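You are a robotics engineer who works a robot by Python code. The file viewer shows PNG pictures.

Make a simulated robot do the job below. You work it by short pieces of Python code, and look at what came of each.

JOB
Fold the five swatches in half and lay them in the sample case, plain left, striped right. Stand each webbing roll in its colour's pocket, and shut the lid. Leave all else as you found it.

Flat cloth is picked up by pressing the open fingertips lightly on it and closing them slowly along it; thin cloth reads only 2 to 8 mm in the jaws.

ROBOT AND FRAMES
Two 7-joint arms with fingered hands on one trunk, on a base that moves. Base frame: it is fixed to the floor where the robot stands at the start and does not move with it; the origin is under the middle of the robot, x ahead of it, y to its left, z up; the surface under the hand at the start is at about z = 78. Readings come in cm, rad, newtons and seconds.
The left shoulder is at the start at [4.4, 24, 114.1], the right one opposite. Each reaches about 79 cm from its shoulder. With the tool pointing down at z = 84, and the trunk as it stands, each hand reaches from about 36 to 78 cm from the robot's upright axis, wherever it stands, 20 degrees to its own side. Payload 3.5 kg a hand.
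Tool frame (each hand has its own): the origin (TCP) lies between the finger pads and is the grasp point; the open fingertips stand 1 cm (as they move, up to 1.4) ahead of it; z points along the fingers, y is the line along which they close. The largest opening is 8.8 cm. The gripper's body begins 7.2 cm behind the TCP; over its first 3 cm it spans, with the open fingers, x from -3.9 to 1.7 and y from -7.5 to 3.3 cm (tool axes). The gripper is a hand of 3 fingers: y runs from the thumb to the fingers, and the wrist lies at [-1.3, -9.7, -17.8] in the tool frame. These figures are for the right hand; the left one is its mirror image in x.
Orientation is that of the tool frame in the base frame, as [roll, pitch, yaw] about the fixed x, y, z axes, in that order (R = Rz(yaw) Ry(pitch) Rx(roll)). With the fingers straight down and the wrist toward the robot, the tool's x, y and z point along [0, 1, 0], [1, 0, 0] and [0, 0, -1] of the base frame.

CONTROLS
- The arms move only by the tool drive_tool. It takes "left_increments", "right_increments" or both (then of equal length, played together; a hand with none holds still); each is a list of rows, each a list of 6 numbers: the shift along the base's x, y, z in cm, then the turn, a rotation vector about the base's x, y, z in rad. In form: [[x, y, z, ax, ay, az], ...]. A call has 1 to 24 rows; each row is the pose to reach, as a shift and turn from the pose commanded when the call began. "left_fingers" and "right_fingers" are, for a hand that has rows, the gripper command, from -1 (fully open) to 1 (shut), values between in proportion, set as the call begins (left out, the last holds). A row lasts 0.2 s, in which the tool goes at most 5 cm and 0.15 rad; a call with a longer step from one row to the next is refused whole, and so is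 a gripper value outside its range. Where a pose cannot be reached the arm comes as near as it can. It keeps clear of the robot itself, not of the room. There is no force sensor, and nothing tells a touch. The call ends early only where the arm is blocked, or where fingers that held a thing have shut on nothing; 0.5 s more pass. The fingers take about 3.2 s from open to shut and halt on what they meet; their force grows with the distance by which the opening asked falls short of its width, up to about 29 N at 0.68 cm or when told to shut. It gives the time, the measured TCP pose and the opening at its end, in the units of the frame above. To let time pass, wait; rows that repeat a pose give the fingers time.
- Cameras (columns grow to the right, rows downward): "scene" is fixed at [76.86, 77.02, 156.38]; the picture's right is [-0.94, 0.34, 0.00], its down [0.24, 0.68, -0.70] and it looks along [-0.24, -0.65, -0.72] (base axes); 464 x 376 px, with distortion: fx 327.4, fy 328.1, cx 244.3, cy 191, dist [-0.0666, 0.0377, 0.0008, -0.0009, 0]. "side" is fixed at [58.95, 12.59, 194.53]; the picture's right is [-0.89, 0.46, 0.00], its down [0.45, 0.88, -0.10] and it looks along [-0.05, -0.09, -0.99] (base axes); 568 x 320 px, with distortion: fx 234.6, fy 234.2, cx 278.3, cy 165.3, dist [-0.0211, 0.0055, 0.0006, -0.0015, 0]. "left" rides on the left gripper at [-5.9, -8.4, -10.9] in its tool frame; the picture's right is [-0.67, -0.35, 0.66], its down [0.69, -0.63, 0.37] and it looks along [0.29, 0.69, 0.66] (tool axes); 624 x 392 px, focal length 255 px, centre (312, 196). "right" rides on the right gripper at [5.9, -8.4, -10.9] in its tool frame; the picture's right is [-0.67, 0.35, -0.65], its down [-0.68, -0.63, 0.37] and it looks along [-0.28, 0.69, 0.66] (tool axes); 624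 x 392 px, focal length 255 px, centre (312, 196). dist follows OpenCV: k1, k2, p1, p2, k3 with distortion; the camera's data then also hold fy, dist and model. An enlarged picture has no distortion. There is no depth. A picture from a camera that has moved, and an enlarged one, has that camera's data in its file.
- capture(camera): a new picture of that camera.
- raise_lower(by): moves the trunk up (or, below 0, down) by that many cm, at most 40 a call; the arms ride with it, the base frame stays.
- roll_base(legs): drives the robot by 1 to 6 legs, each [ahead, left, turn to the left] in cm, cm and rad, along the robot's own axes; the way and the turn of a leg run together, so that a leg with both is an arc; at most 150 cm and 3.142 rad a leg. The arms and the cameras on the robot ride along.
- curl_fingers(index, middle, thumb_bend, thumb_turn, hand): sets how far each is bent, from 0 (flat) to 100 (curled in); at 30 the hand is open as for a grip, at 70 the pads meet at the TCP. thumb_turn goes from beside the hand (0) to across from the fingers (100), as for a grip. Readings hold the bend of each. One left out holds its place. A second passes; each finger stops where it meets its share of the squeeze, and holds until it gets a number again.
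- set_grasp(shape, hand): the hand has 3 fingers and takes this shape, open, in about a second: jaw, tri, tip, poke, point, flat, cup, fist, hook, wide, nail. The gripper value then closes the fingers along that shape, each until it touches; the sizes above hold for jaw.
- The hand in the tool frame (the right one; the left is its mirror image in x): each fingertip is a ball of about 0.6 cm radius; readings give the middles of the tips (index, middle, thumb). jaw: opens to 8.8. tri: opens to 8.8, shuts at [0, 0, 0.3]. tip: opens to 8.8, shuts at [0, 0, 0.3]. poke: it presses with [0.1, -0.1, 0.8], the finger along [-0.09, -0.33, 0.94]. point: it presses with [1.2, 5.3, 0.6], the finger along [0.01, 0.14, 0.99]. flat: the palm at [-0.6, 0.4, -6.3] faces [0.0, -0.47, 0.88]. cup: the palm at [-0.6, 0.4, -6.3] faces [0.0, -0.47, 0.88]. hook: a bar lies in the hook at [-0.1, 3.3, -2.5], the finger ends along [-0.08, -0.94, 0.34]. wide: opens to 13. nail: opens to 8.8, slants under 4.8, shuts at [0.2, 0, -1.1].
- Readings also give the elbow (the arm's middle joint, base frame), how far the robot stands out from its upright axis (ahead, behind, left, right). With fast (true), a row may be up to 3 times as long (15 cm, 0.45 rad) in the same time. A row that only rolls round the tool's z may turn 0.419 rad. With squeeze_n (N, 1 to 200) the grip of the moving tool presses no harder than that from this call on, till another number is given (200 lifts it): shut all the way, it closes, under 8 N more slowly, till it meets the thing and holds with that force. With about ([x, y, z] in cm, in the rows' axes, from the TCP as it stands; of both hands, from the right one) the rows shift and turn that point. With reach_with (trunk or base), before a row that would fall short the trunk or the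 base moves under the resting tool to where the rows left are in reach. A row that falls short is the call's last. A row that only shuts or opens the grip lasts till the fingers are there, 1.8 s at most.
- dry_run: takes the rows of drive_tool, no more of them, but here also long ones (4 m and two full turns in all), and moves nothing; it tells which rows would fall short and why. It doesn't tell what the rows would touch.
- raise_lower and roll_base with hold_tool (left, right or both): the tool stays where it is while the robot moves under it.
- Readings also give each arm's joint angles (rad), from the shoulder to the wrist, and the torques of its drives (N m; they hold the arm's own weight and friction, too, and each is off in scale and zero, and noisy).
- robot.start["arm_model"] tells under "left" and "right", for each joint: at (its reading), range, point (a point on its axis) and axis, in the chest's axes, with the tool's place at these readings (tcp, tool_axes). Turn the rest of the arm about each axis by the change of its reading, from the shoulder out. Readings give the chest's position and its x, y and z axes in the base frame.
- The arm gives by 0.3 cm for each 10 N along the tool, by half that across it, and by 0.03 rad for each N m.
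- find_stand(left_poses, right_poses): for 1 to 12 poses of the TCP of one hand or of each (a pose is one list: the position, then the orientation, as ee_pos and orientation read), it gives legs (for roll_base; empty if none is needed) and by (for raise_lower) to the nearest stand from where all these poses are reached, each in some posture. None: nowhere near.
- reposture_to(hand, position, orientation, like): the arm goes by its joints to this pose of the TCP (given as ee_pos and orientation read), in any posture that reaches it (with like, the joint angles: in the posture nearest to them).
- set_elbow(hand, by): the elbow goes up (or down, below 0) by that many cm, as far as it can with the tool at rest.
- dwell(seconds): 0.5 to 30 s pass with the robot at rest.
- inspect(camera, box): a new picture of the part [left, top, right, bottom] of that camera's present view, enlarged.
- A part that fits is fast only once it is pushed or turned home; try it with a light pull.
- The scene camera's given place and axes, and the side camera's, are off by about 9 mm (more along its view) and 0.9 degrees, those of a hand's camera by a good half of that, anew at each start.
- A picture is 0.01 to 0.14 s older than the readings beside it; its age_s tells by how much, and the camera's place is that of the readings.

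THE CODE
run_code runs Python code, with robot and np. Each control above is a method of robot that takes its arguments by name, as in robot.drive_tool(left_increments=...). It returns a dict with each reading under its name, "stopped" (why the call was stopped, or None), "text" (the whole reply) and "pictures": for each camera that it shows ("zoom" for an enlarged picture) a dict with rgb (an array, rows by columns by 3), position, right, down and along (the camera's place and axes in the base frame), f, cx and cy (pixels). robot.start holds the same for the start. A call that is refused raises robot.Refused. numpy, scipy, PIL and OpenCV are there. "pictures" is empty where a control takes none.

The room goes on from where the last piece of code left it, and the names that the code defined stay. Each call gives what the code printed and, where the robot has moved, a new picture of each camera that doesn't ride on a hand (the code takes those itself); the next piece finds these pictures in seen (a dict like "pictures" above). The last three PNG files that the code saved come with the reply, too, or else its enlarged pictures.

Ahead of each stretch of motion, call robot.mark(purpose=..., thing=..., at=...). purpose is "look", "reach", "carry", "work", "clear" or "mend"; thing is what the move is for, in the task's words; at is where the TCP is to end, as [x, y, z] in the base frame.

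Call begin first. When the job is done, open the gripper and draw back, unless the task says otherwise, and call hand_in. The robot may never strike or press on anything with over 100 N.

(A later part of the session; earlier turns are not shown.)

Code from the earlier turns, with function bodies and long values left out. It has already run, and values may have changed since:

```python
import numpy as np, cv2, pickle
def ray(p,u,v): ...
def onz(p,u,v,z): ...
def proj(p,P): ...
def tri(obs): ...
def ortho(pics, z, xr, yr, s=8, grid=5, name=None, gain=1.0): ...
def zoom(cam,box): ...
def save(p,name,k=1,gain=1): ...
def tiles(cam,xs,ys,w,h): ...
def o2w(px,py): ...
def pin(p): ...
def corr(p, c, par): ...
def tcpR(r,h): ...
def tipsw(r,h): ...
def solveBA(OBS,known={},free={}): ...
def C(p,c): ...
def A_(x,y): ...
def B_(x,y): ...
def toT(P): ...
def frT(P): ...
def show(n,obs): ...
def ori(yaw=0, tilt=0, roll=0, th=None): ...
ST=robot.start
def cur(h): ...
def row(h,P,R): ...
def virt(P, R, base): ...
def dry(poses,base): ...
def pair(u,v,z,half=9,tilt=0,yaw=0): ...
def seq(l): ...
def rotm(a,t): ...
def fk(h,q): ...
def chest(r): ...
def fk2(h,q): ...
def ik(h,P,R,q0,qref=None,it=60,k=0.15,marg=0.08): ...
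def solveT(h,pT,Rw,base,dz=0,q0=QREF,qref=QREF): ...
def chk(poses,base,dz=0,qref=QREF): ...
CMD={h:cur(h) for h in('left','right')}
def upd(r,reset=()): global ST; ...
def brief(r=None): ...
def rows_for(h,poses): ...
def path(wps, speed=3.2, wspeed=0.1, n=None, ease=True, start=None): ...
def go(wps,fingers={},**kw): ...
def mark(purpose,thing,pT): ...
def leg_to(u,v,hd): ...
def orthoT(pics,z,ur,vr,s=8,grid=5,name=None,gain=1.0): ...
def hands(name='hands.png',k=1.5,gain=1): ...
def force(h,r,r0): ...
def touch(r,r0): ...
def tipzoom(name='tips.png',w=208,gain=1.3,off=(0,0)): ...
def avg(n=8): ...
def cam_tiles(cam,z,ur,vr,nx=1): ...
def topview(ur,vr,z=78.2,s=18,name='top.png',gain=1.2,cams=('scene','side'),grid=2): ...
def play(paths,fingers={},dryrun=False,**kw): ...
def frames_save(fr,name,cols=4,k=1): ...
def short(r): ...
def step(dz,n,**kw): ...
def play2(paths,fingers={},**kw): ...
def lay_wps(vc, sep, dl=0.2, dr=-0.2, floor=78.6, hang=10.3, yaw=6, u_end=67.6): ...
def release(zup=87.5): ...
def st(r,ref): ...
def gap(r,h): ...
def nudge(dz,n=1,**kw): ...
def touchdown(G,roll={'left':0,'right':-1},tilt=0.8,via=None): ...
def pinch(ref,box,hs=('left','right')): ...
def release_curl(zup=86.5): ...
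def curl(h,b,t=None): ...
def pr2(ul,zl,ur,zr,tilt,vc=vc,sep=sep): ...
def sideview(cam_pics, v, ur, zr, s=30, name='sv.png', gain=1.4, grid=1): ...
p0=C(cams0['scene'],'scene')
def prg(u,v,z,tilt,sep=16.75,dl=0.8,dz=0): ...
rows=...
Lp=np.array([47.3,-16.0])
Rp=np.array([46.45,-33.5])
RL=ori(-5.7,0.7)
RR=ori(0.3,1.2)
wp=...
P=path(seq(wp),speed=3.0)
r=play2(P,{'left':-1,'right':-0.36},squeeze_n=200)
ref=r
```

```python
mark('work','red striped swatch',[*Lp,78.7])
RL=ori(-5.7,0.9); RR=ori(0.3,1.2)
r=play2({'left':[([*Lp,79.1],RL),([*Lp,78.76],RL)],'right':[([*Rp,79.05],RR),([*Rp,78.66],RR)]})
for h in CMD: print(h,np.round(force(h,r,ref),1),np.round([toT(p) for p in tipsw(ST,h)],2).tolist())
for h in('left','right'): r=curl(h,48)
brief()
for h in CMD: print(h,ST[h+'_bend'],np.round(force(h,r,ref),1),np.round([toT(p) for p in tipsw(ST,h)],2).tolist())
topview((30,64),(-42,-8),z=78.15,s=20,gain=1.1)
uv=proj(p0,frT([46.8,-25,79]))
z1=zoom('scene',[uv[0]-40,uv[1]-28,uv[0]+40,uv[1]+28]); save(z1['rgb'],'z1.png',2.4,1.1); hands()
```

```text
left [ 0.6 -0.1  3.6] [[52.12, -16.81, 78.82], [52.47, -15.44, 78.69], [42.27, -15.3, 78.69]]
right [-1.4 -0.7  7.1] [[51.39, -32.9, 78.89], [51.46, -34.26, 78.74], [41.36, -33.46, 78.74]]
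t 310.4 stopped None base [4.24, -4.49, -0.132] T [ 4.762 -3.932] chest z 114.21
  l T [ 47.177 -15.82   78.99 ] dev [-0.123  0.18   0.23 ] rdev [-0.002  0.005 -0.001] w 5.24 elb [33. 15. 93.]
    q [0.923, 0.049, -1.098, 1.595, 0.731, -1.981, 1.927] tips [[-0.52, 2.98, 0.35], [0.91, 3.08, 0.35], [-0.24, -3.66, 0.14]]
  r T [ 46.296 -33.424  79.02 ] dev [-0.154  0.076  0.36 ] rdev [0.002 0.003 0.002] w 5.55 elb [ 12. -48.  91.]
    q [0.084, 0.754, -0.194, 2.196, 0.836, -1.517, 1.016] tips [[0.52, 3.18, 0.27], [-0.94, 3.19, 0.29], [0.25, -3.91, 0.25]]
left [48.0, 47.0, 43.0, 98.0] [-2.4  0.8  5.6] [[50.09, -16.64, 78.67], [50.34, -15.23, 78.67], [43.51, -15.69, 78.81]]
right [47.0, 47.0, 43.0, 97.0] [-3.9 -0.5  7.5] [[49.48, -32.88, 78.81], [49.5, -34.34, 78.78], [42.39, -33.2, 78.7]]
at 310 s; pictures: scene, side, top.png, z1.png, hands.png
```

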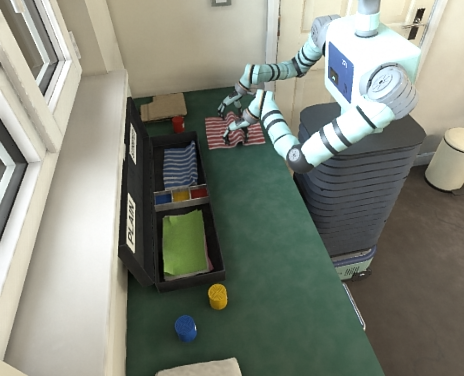

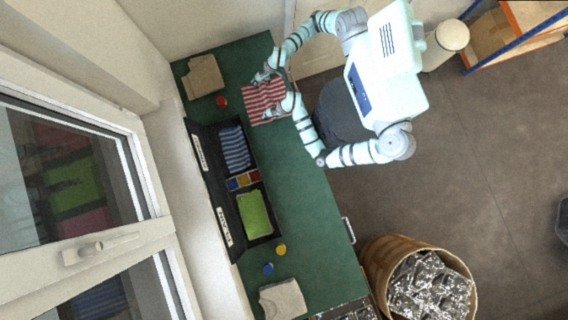

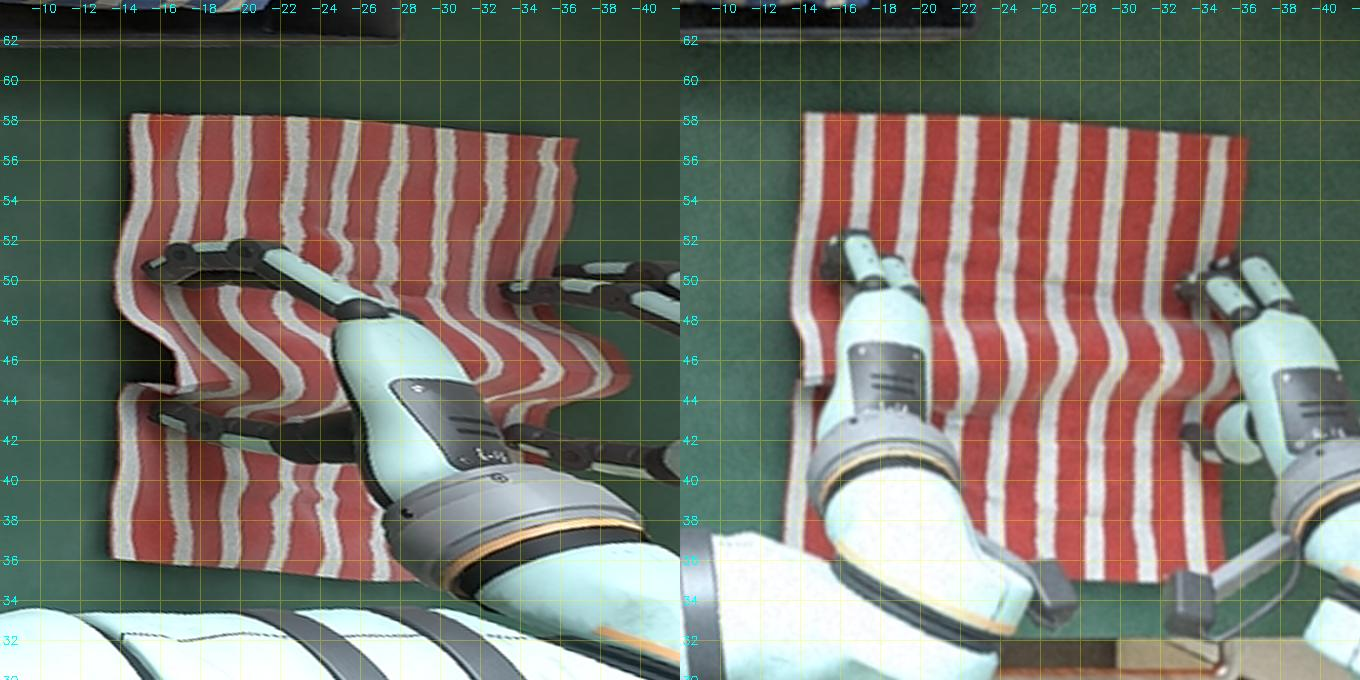

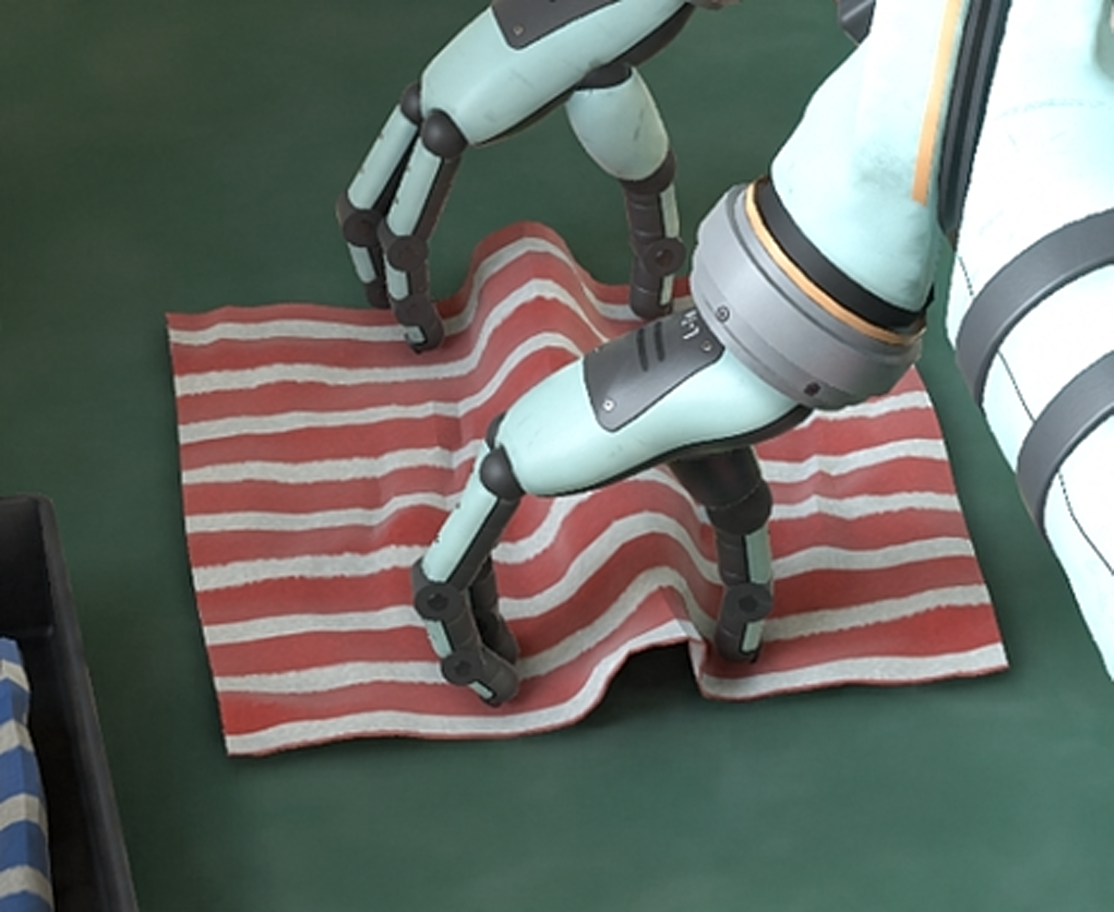

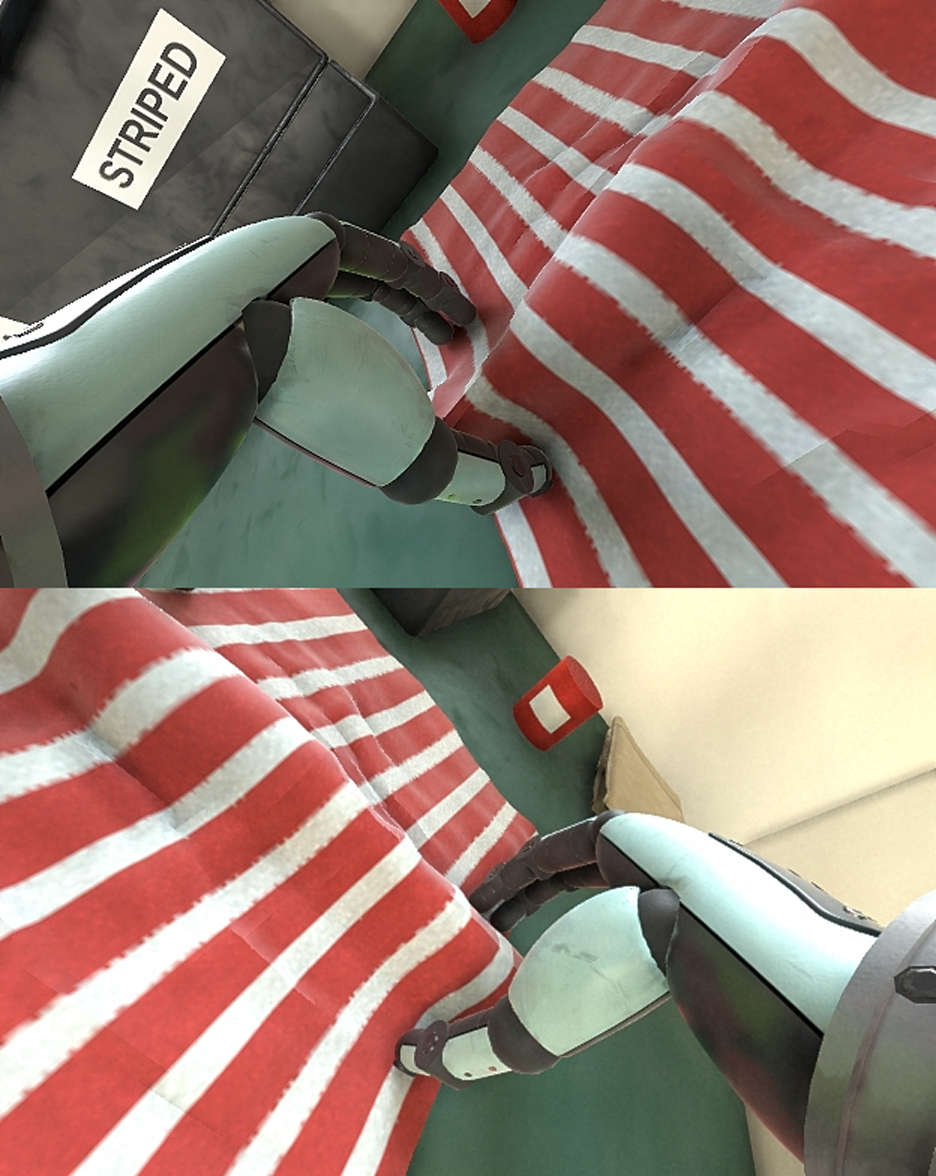

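```python
Lp=np.array([46.95,-16.0]); Rp=np.array([46.0,-33.5])
r=play2({'left':[([47.25,-16,79.1],RL),([*Lp,79.28],RL)],'right':[([46.4,-33.5,79.05],RR),([*Rp,79.22],RR)]},squeeze_n=10)
brief()
for h in CMD: print(h,ST[h+'_bend'],np.round(force(h,r,ref),1),np.round([toT(p) for p in tipsw(ST,h)],2).tolist())
topview((30,64),(-42,-8),z=78.15,s=20,gain=1.1)
z1=zoom('scene',[uv[0]-40,uv[1]-28,uv[0]+40,uv[1]+28]); save(z1['rgb'],'z1.png',2.4,1.1)
```

```text
t 311.3 stopped None base [4.25, -4.49, -0.132] T [ 4.772 -3.93 ] chest z 114.19
  l T [ 46.997 -15.832  79.27 ] dev [ 0.047  0.168 -0.01 ] rdev [-0.002  0.    -0.   ] w 4.64 elb [32. 15. 92.]
    q [0.915, 0.045, -1.094, 1.614, 0.73, -2.009, 1.936] tips [[-0.52, 2.98, 0.35], [0.94, 3.0, 0.32], [-0.32, -3.11, 0.3]]
  r T [ 45.987 -33.372  79.3  ] dev [-0.013  0.128  0.08 ] rdev [ 0.002 -0.004  0.002] w 4.69 elb [ 11. -48.  91.]
    q [0.068, 0.756, -0.187, 2.222, 0.833, -1.524, 1.026] tips [[0.52, 3.18, 0.27], [-0.86, 3.0, 0.27], [0.47, -3.13, 0.31]]
left [48.0, 48.0, 47.0, 98.0] [-0.1  0.7 -0.1] [[49.92, -16.65, 78.97], [50.08, -15.2, 78.99], [43.88, -15.84, 78.92]]
right [48.0, 48.0, 47.0, 97.0] [-1.4 -0.3  2.3] [[49.17, -32.83, 79.11], [49.0, -34.21, 79.1], [42.86, -32.92, 78.91]]
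at 311 s; pictures: scene, side, top.png, z1.png
```

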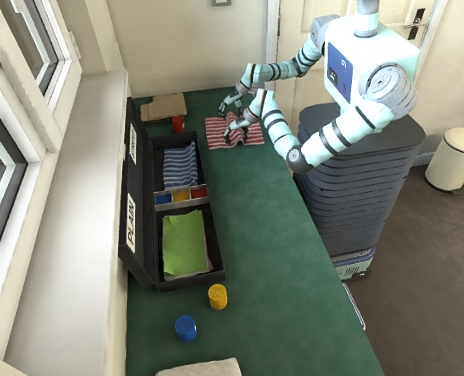

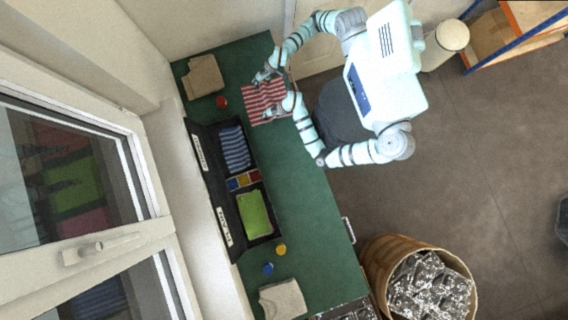

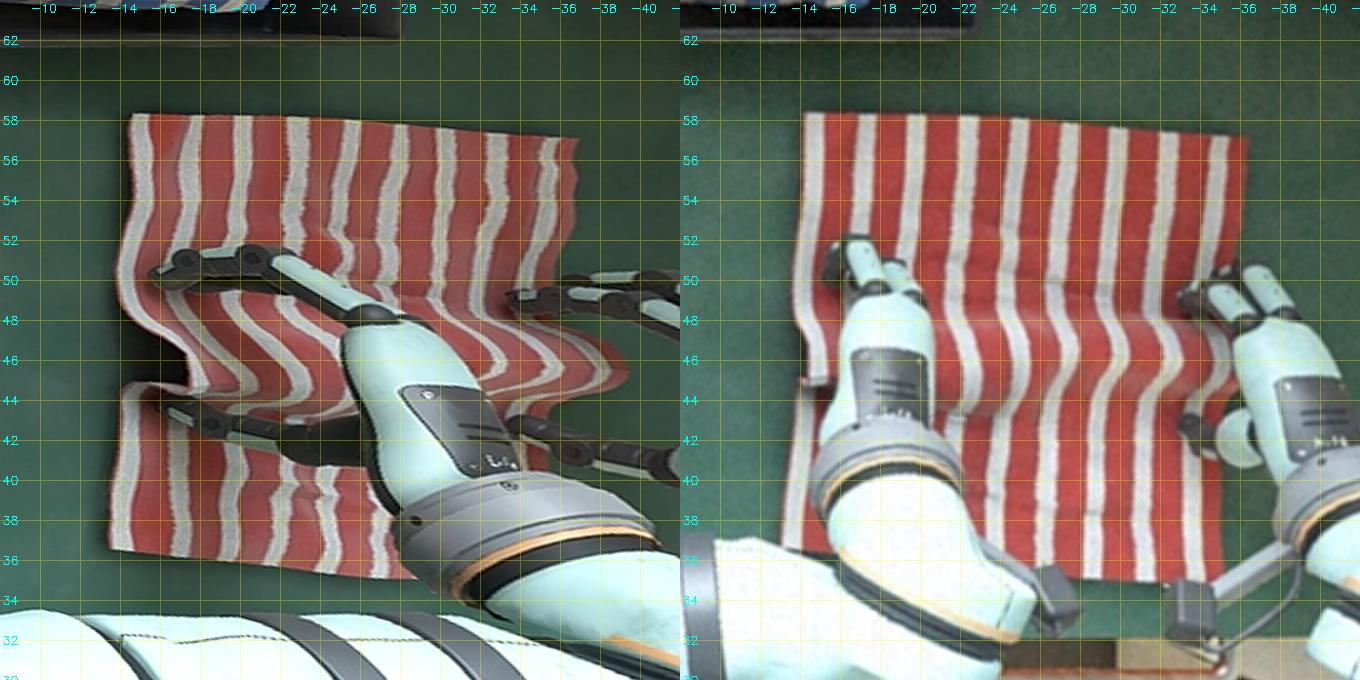

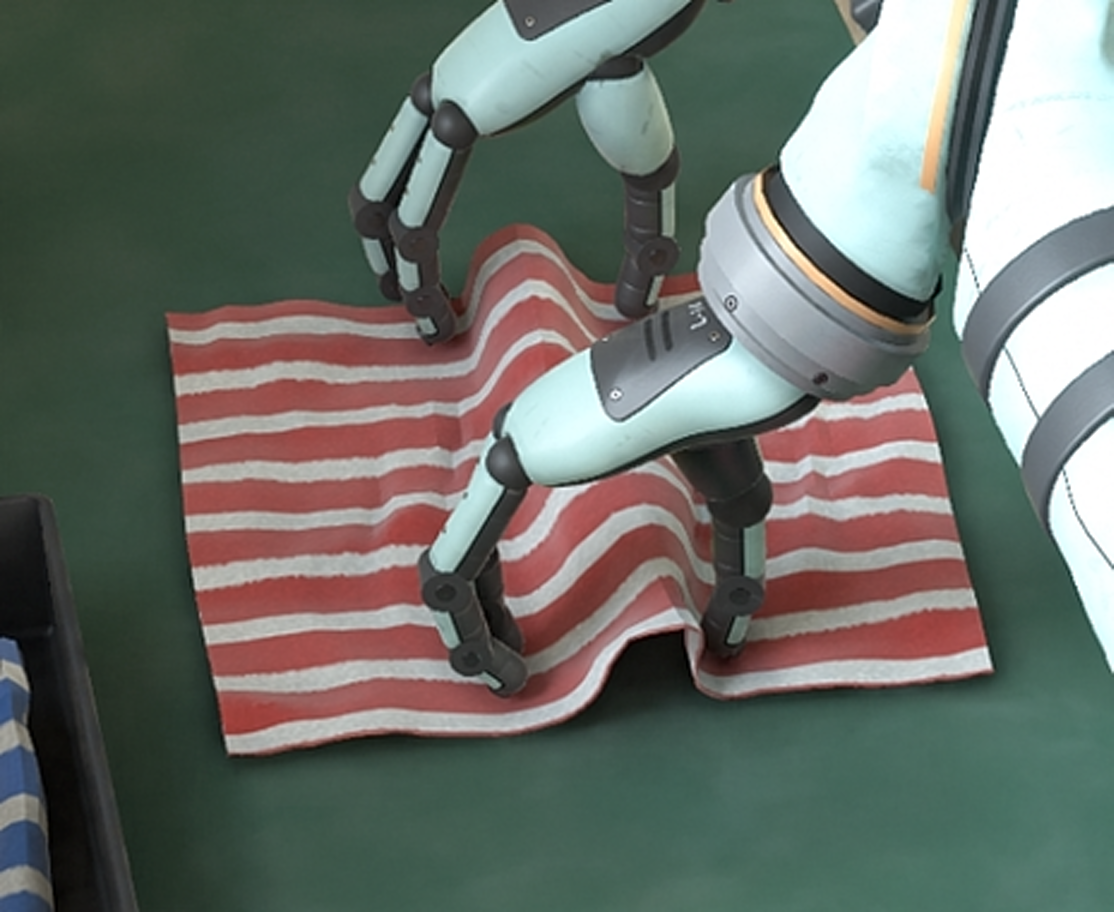

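```python
r=play2({'left':[([46.85,-16,79.62],ori(-5.7,-1))],'right':[([*Rp,79.45],ori(0.3,0.3))]},squeeze_n=10)
for h in('left','right'): r=curl(h,73)
brief()
for h in CMD: print(h,ST[h+'_bend'],np.round(force(h,r,ref),1),np.round([toT(p) for p in tipsw(ST,h)],2).tolist())
topview((30,64),(-42,-8),z=78.15,s=20,gain=1.1)
z1=zoom('scene',[uv[0]-40,uv[1]-28,uv[0]+40,uv[1]+28]); save(z1['rgb'],'z1.png',2.4,1.1); tipzoom()
```

```text
t 314.4 stopped None base [4.24, -4.49, -0.132] T [ 4.762 -3.932] chest z 114.2
  l T [ 46.848 -15.851  79.61 ] dev [-0.002  0.149 -0.01 ] rdev [ 0.003 -0.    -0.   ] w 0.0 elb [33. 14. 93.]
    q [0.927, 0.04, -1.079, 1.611, 0.784, -2.039, 1.941] tips [[-0.55, 0.63, 0.23], [0.91, 0.13, -0.04], [-0.62, -0.72, 0.25]]
  r T [ 45.95  -33.397  79.49 ] dev [-0.05   0.103  0.04 ] rdev [ 0.002 -0.001 -0.   ] w 0.28 elb [ 12. -49.  91.]
    q [0.08, 0.761, -0.187, 2.222, 0.862, -1.557, 1.04] tips [[0.63, 1.44, 0.26], [-1.01, 1.4, 0.16], [0.58, -0.36, 0.13]]
left [70.0, 73.0, 68.0, 98.0] [ 0.5 -0.1  0.4] [[47.42, -16.46, 79.37], [47.07, -14.96, 79.65], [46.07, -16.39, 79.37]]
right [63.0, 64.0, 73.0, 98.0] [ 0.1 -0.1  0.7] [[47.39, -32.76, 79.24], [47.36, -34.4, 79.34], [45.59, -32.82, 79.36]]
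at 315 s; pictures: scene, side, top.png, z1.png, tips.png
```

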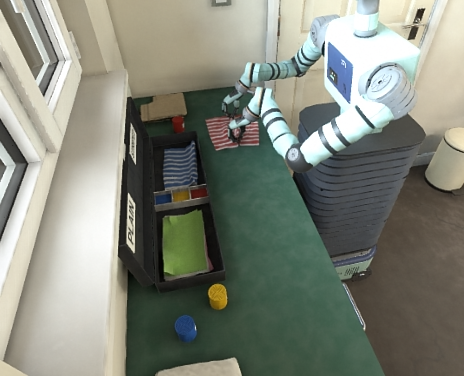

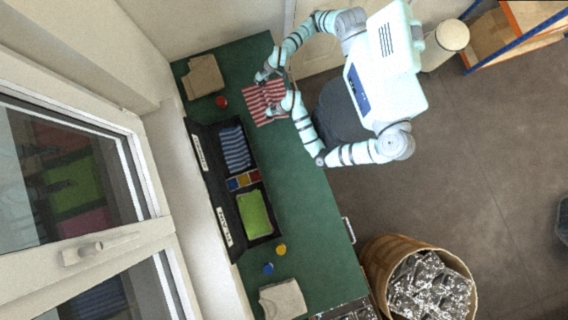

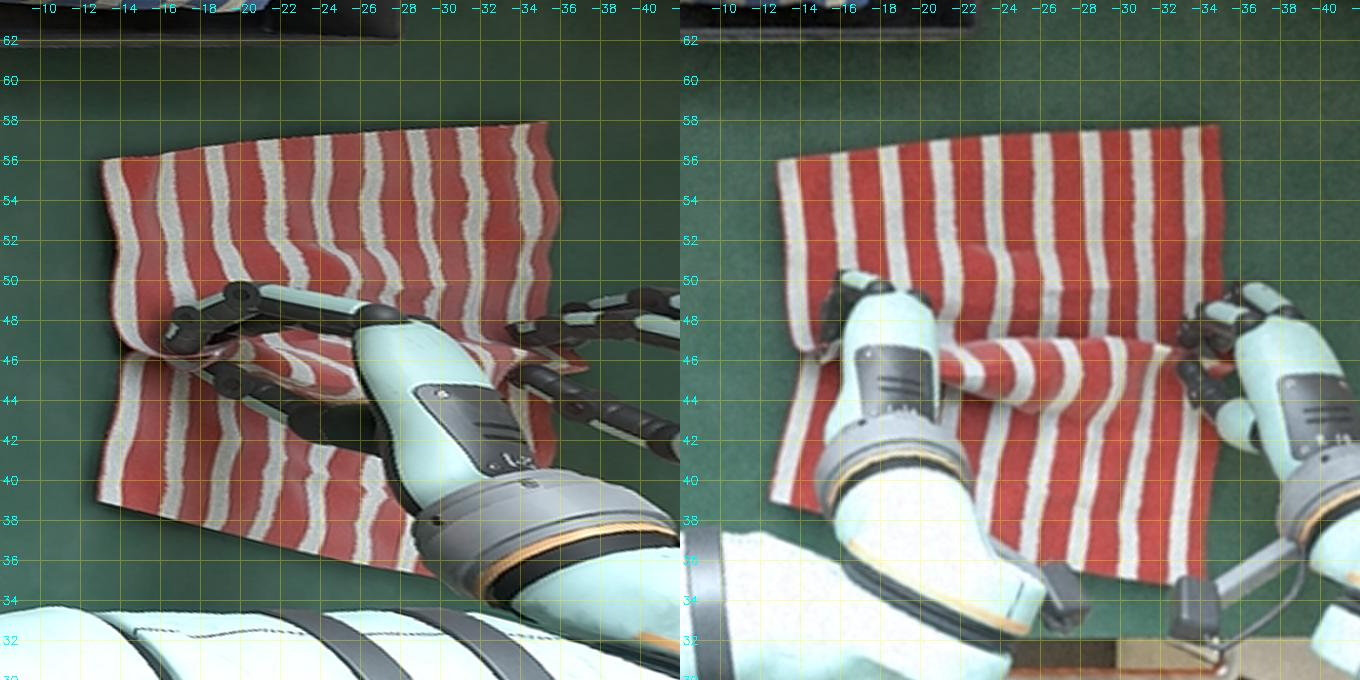

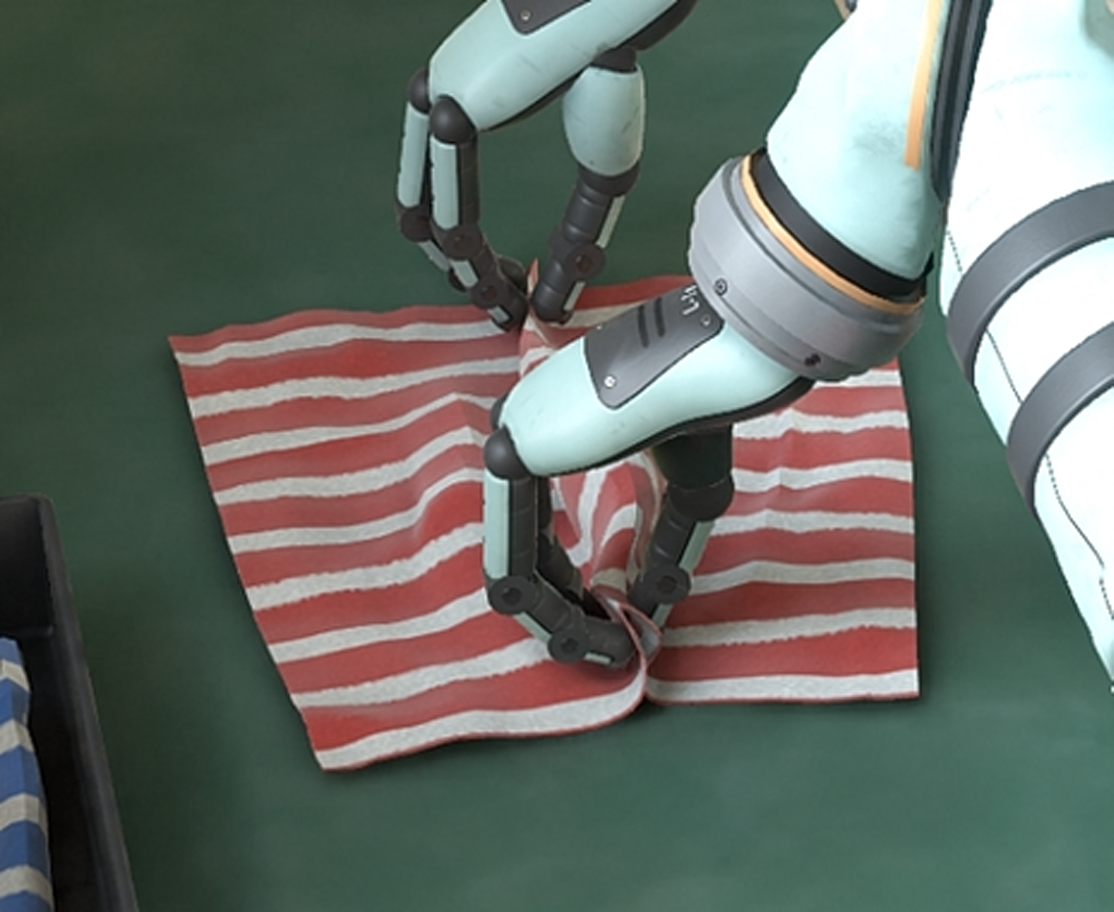

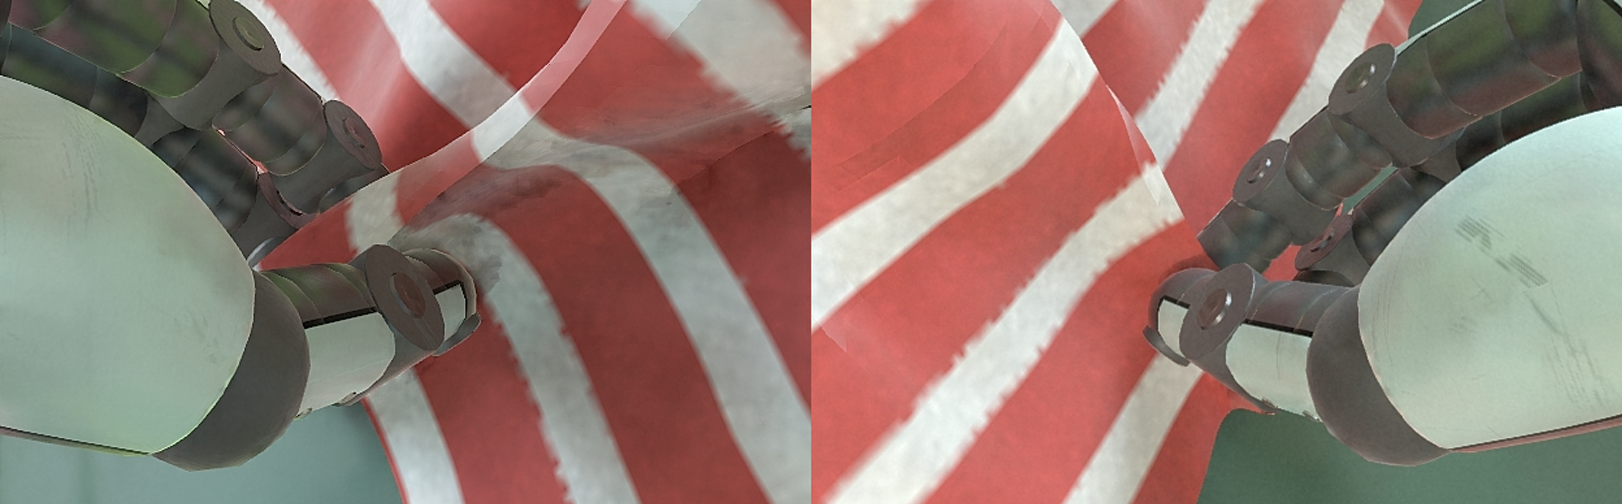

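```python
uv3=proj(p0,frT([46.4,-33,79]))
z1=zoom('scene',[uv3[0]-16,uv3[1]-14,uv3[0]+16,uv3[1]+12]); save(z1['rgb'],'z1.png',2.2,1.2)
zz=zoom('right',[260,205,364,275]); save(zz['rgb'],'z2.png',1.7,1.2); hands()
print(ST['text'][:600])
```

```text
clock: 314.4
left_ee_pos: [44.53, -21.52, 79.61]
left_orientation: [-3.124, -0.003, 1.347]
left_grip_width: 0.0
left_shape: fingers
left_bend: [70.0, 73.0, 68.0, 98.0]
left_fingertips: [[-0.55, 0.63, 0.23], [0.91, 0.13, -0.04], [-0.62, -0.72, 0.25]]
left_joint angles: [0.927, 0.04, -1.079, 1.611, 0.784, -2.039, 1.941]
left_joint torques: [9.65, -1.71, 4.14, 3.51, -0.28, -0.09, -0.06]
left_elbow: [34.1, 10.2, 92.7]
right_ee_pos: [41.47, -38.82, 79.49]
right_orientation: [3.135, -0.002, 1.452]
right_grip_width: 0.28
right_shape: fingers
right_bend: [63.0, 64.0, 73.0, 98.0]
right_fingertips: [[0.
at 315 s; pictures: z1.png, z2.png, hands.png
```

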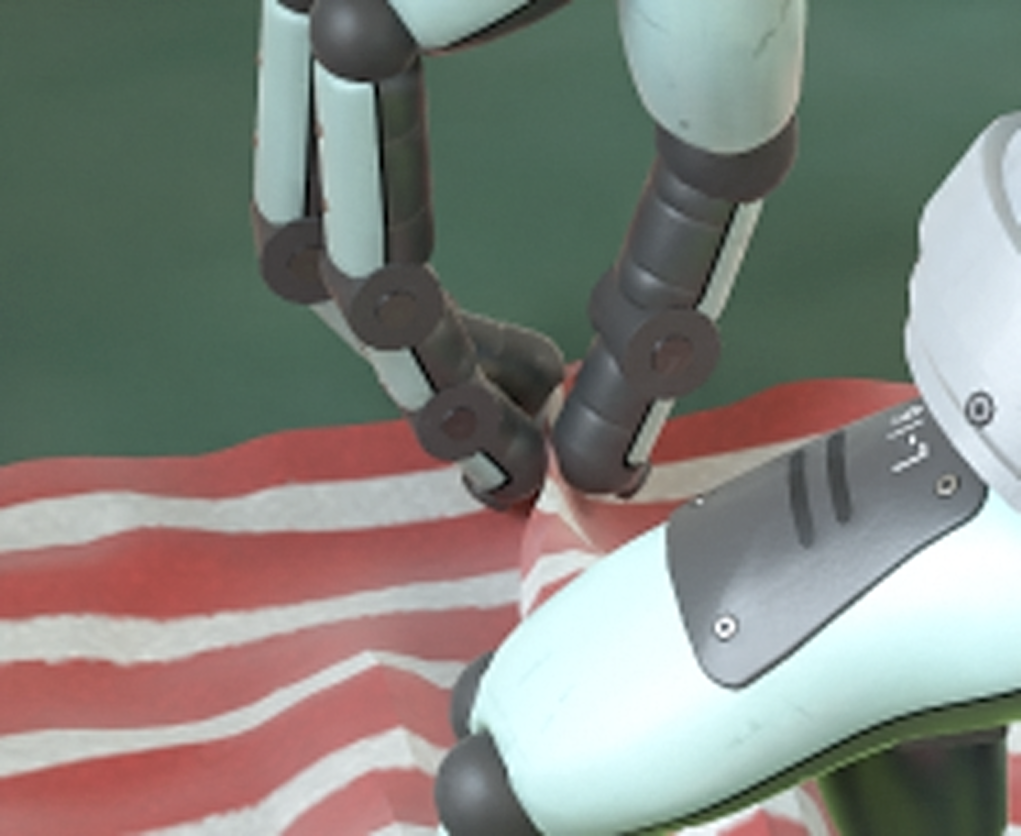

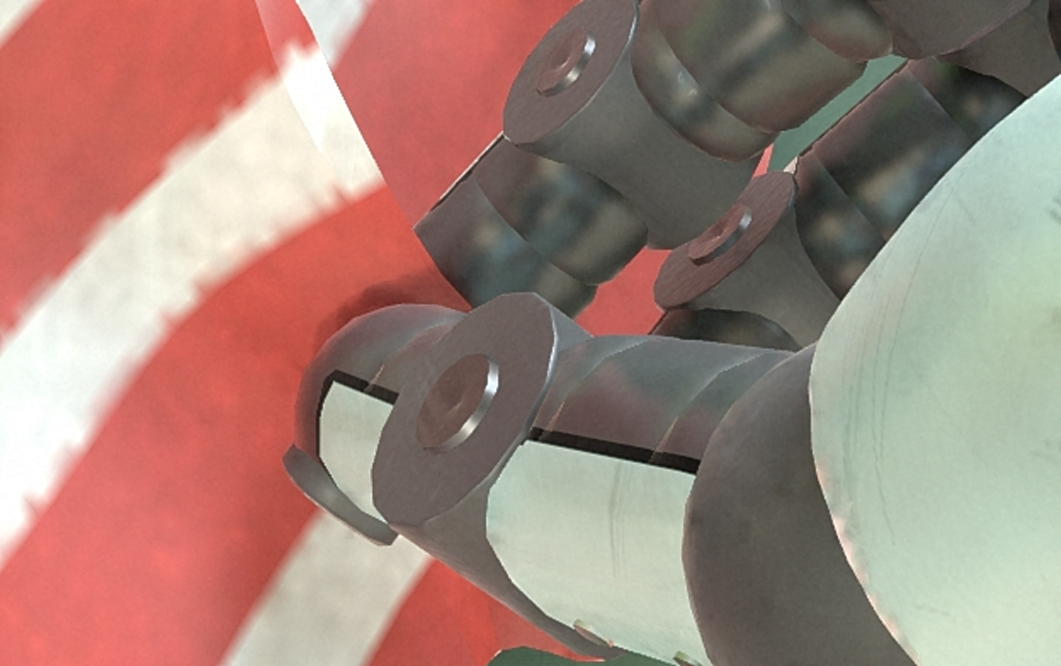

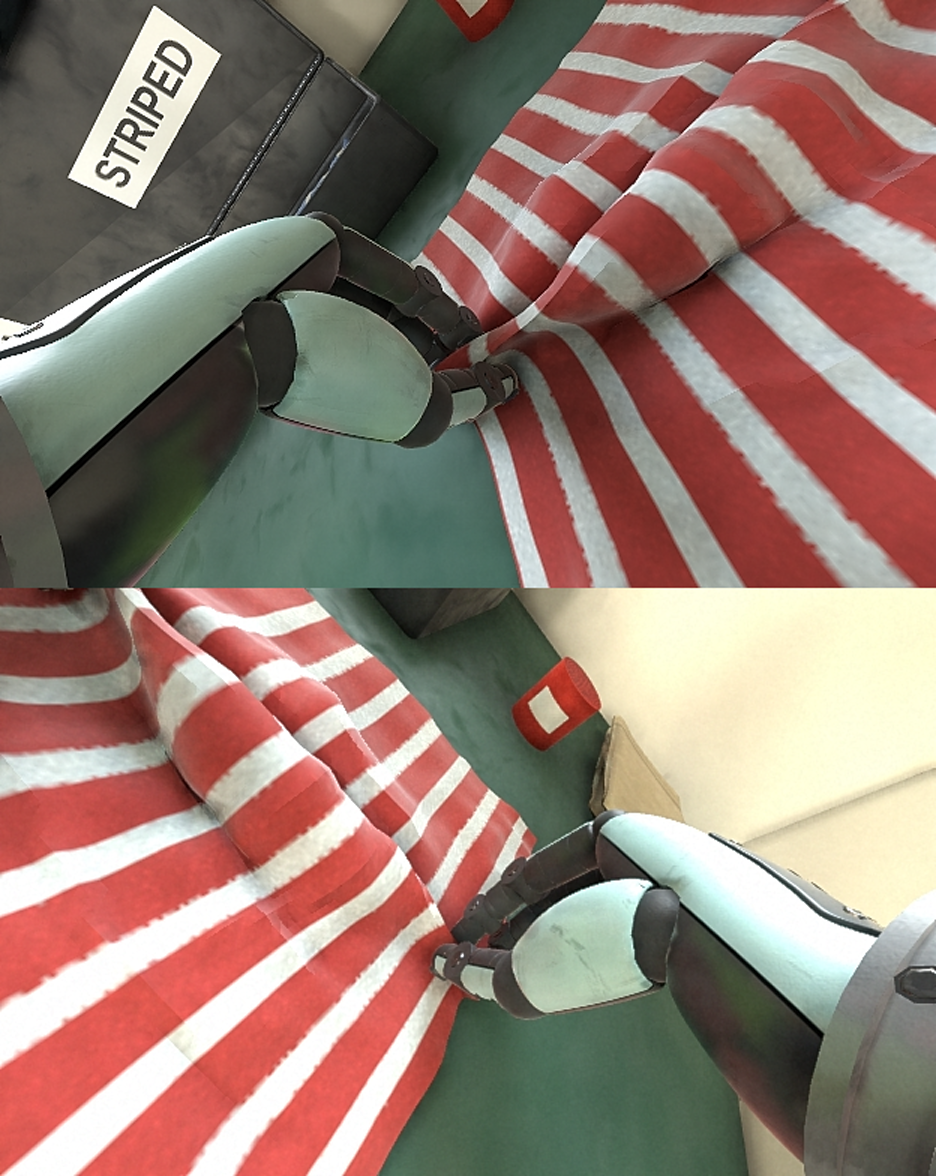

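```python
q=robot.capture(camera='right'); print(q.get('right_fingertips'),q.get('right_bend'),q.get('right_grip_width'))
mark('carry','red striped swatch',[50,-8,94])
w=[{'left':([46.8,-16.15,82.1],ori(-5.5,-0.5)),'right':([46.0,-33.35,82.0],ori(0.5,0.3))}]
r=play2(path(seq(w),n=5)); brief()
z1=zoom('scene',[uv[0]-40,uv[1]-28,uv[0]+40,uv[1]+28]); save(z1['rgb'],'z1.png',2.4,1.1); hands()
```

```text
None None None
t 316.8 stopped None base [4.24, -4.49, -0.132] T [ 4.762 -3.932] chest z 114.2
  l T [ 46.869 -16.02   82.09 ] dev [ 0.069  0.13  -0.01 ] rdev [0.002 0.002 0.003] w 0.0 elb [32. 14. 93.]
    q [0.927, 0.014, -1.023, 1.649, 0.82, -2.143, 1.955] tips [[-0.6, 0.58, 0.23], [0.91, 0.13, -0.04], [-0.62, -0.72, 0.25]]
  r T [ 46.016 -33.278  82.01 ] dev [0.016 0.072 0.01 ] rdev [ 0.002 -0.001 -0.004] w 0.0 elb [ 13. -49.  92.]
    q [0.115, 0.785, -0.157, 2.272, 0.949, -1.655, 1.098] tips [[0.53, 0.5, 0.21], [-0.9, 0.09, -0.06], [0.66, -0.72, 0.21]]
at 317 s; pictures: scene, side, z1.png, hands.png
```

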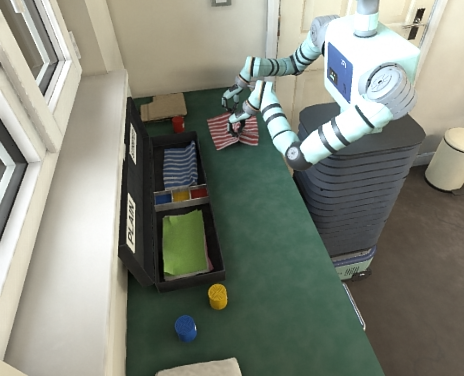

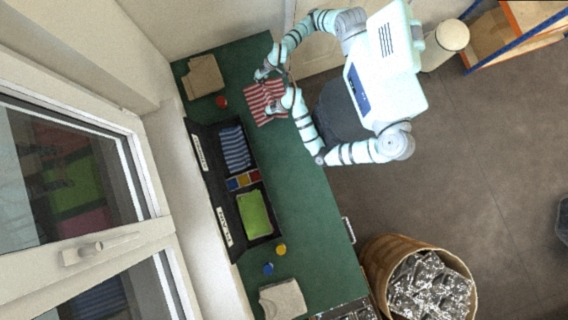

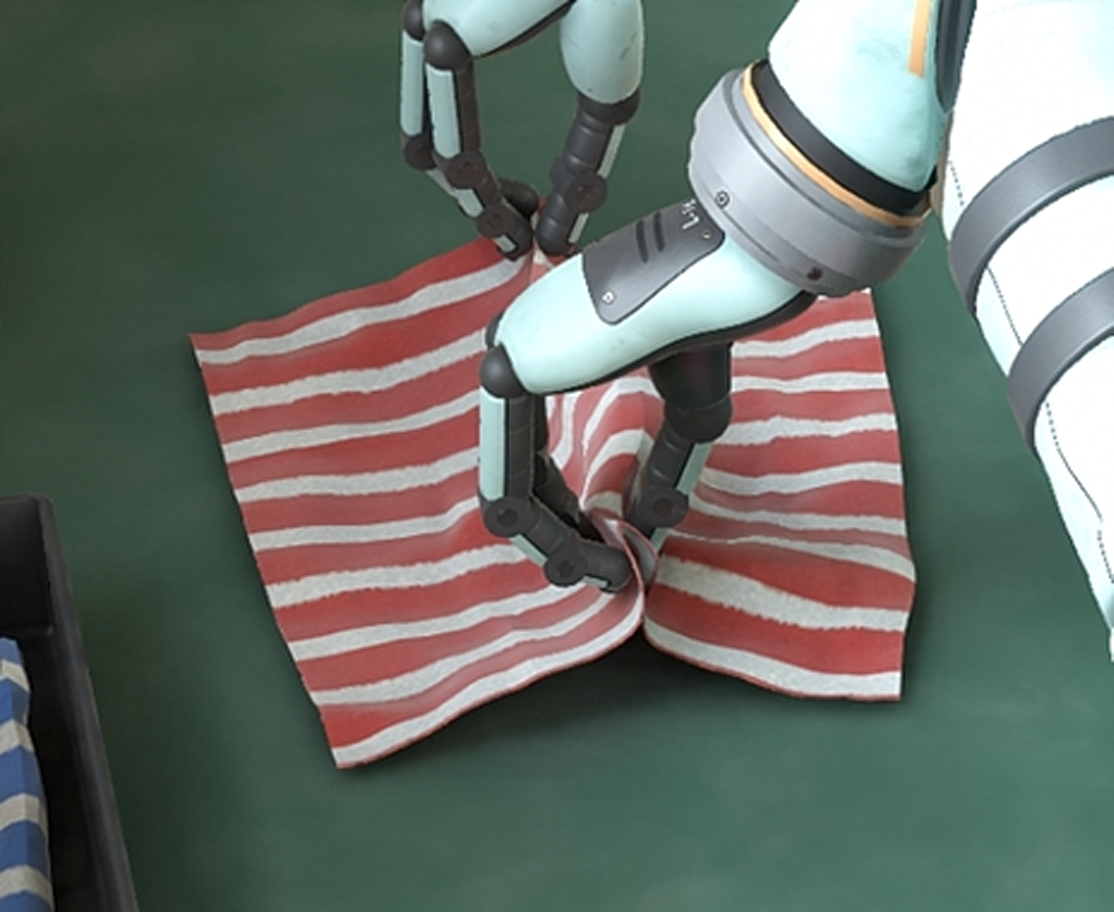

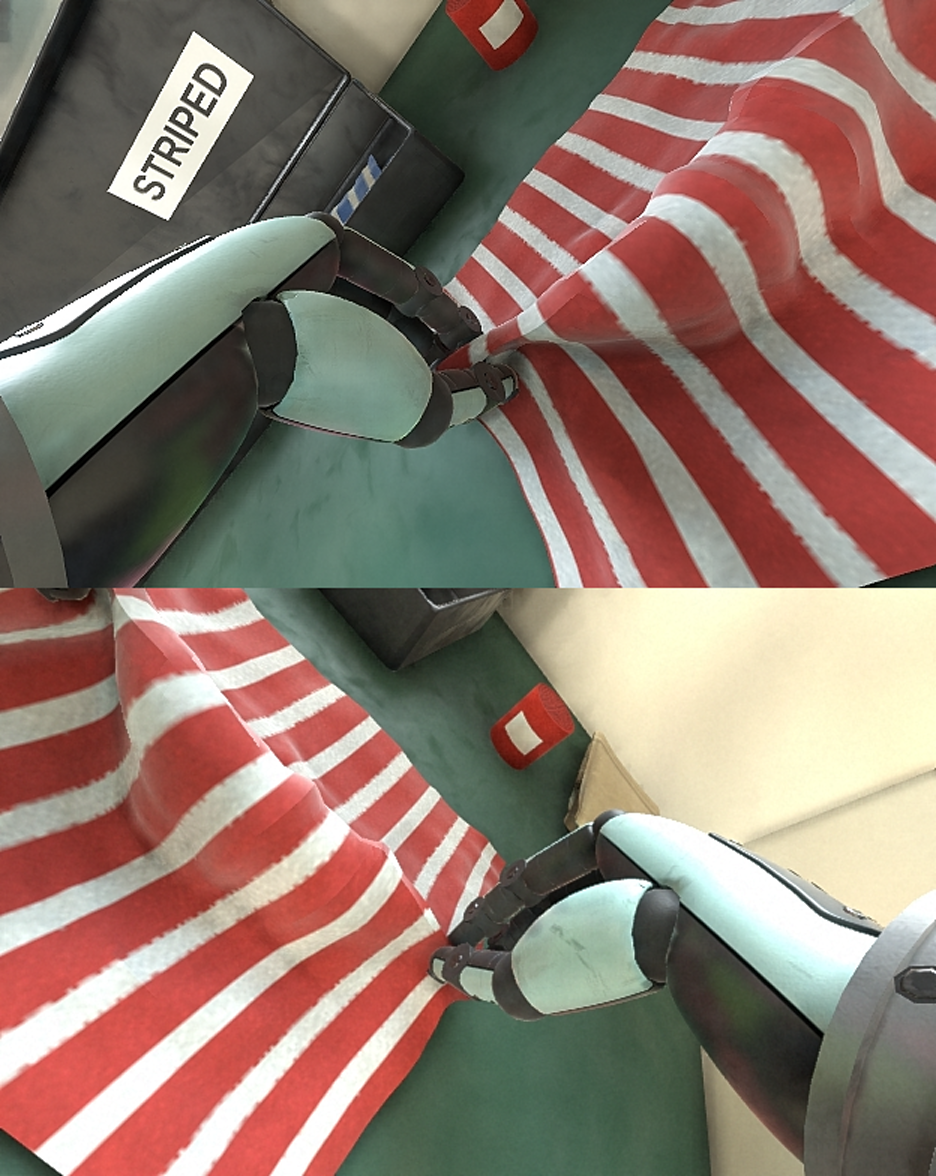

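```python
def prr(u,v,zl,zr,tilt,sep=17.05,dl=0.0): return {'left':([u+dl,v+sep/2,zl],ori(-3.5,tilt)),'right':([u,v-sep/2,zr],ori(2.5,tilt))}
w=[prr(46.2,-24.6,85,85.8,0.5,dl=0.5),prr(46.6,-23.8,89,90.8,2,dl=0.2),prr(48.5,-19.5,93,95.3,4),prr(52,-13,94,96.4,6)]
P=path(seq(w),speed=1.8); print(len(P['left']),play(P,dryrun=True)['text'][:60])
r=play2(P); brief()
uv2=proj(p0,frT([52,-13,88]))
z1=zoom('scene',[uv2[0]-40,uv2[1]-40,uv2[0]+40,uv2[1]+35]); save(z1['rgb'],'z1.png',2.2,1.1); hands()
```

```text
17 every row is in reach
left fingertips at the last pose, as n
t 320.6 stopped None base [4.24, -4.49, -0.132] T [ 4.762 -3.932] chest z 114.25
  l T [52.062 -4.308 93.99 ] dev [ 0.062  0.167 -0.01 ] rdev [ 0.     0.005 -0.002] w 0.0 elb [36. 22. 96.]
    q [0.984, 0.3, -0.75, 2.032, 1.173, -2.464, 1.998] tips [[-0.6, 0.58, 0.23], [0.91, 0.13, -0.04], [-0.62, -0.72, 0.25]]
  r T [ 52.037 -21.422  96.4  ] dev [0.037 0.103 0.   ] rdev [ 0.    -0.002  0.003] w 0.0 elb [ 30. -46.  98.]
    q [0.794, 0.784, -0.456, 2.299, 1.342, -2.213, 1.721] tips [[0.53, 0.5, 0.21], [-0.9, 0.09, -0.06], [0.66, -0.72, 0.21]]
at 321 s; pictures: scene, side, z1.png, hands.png
```

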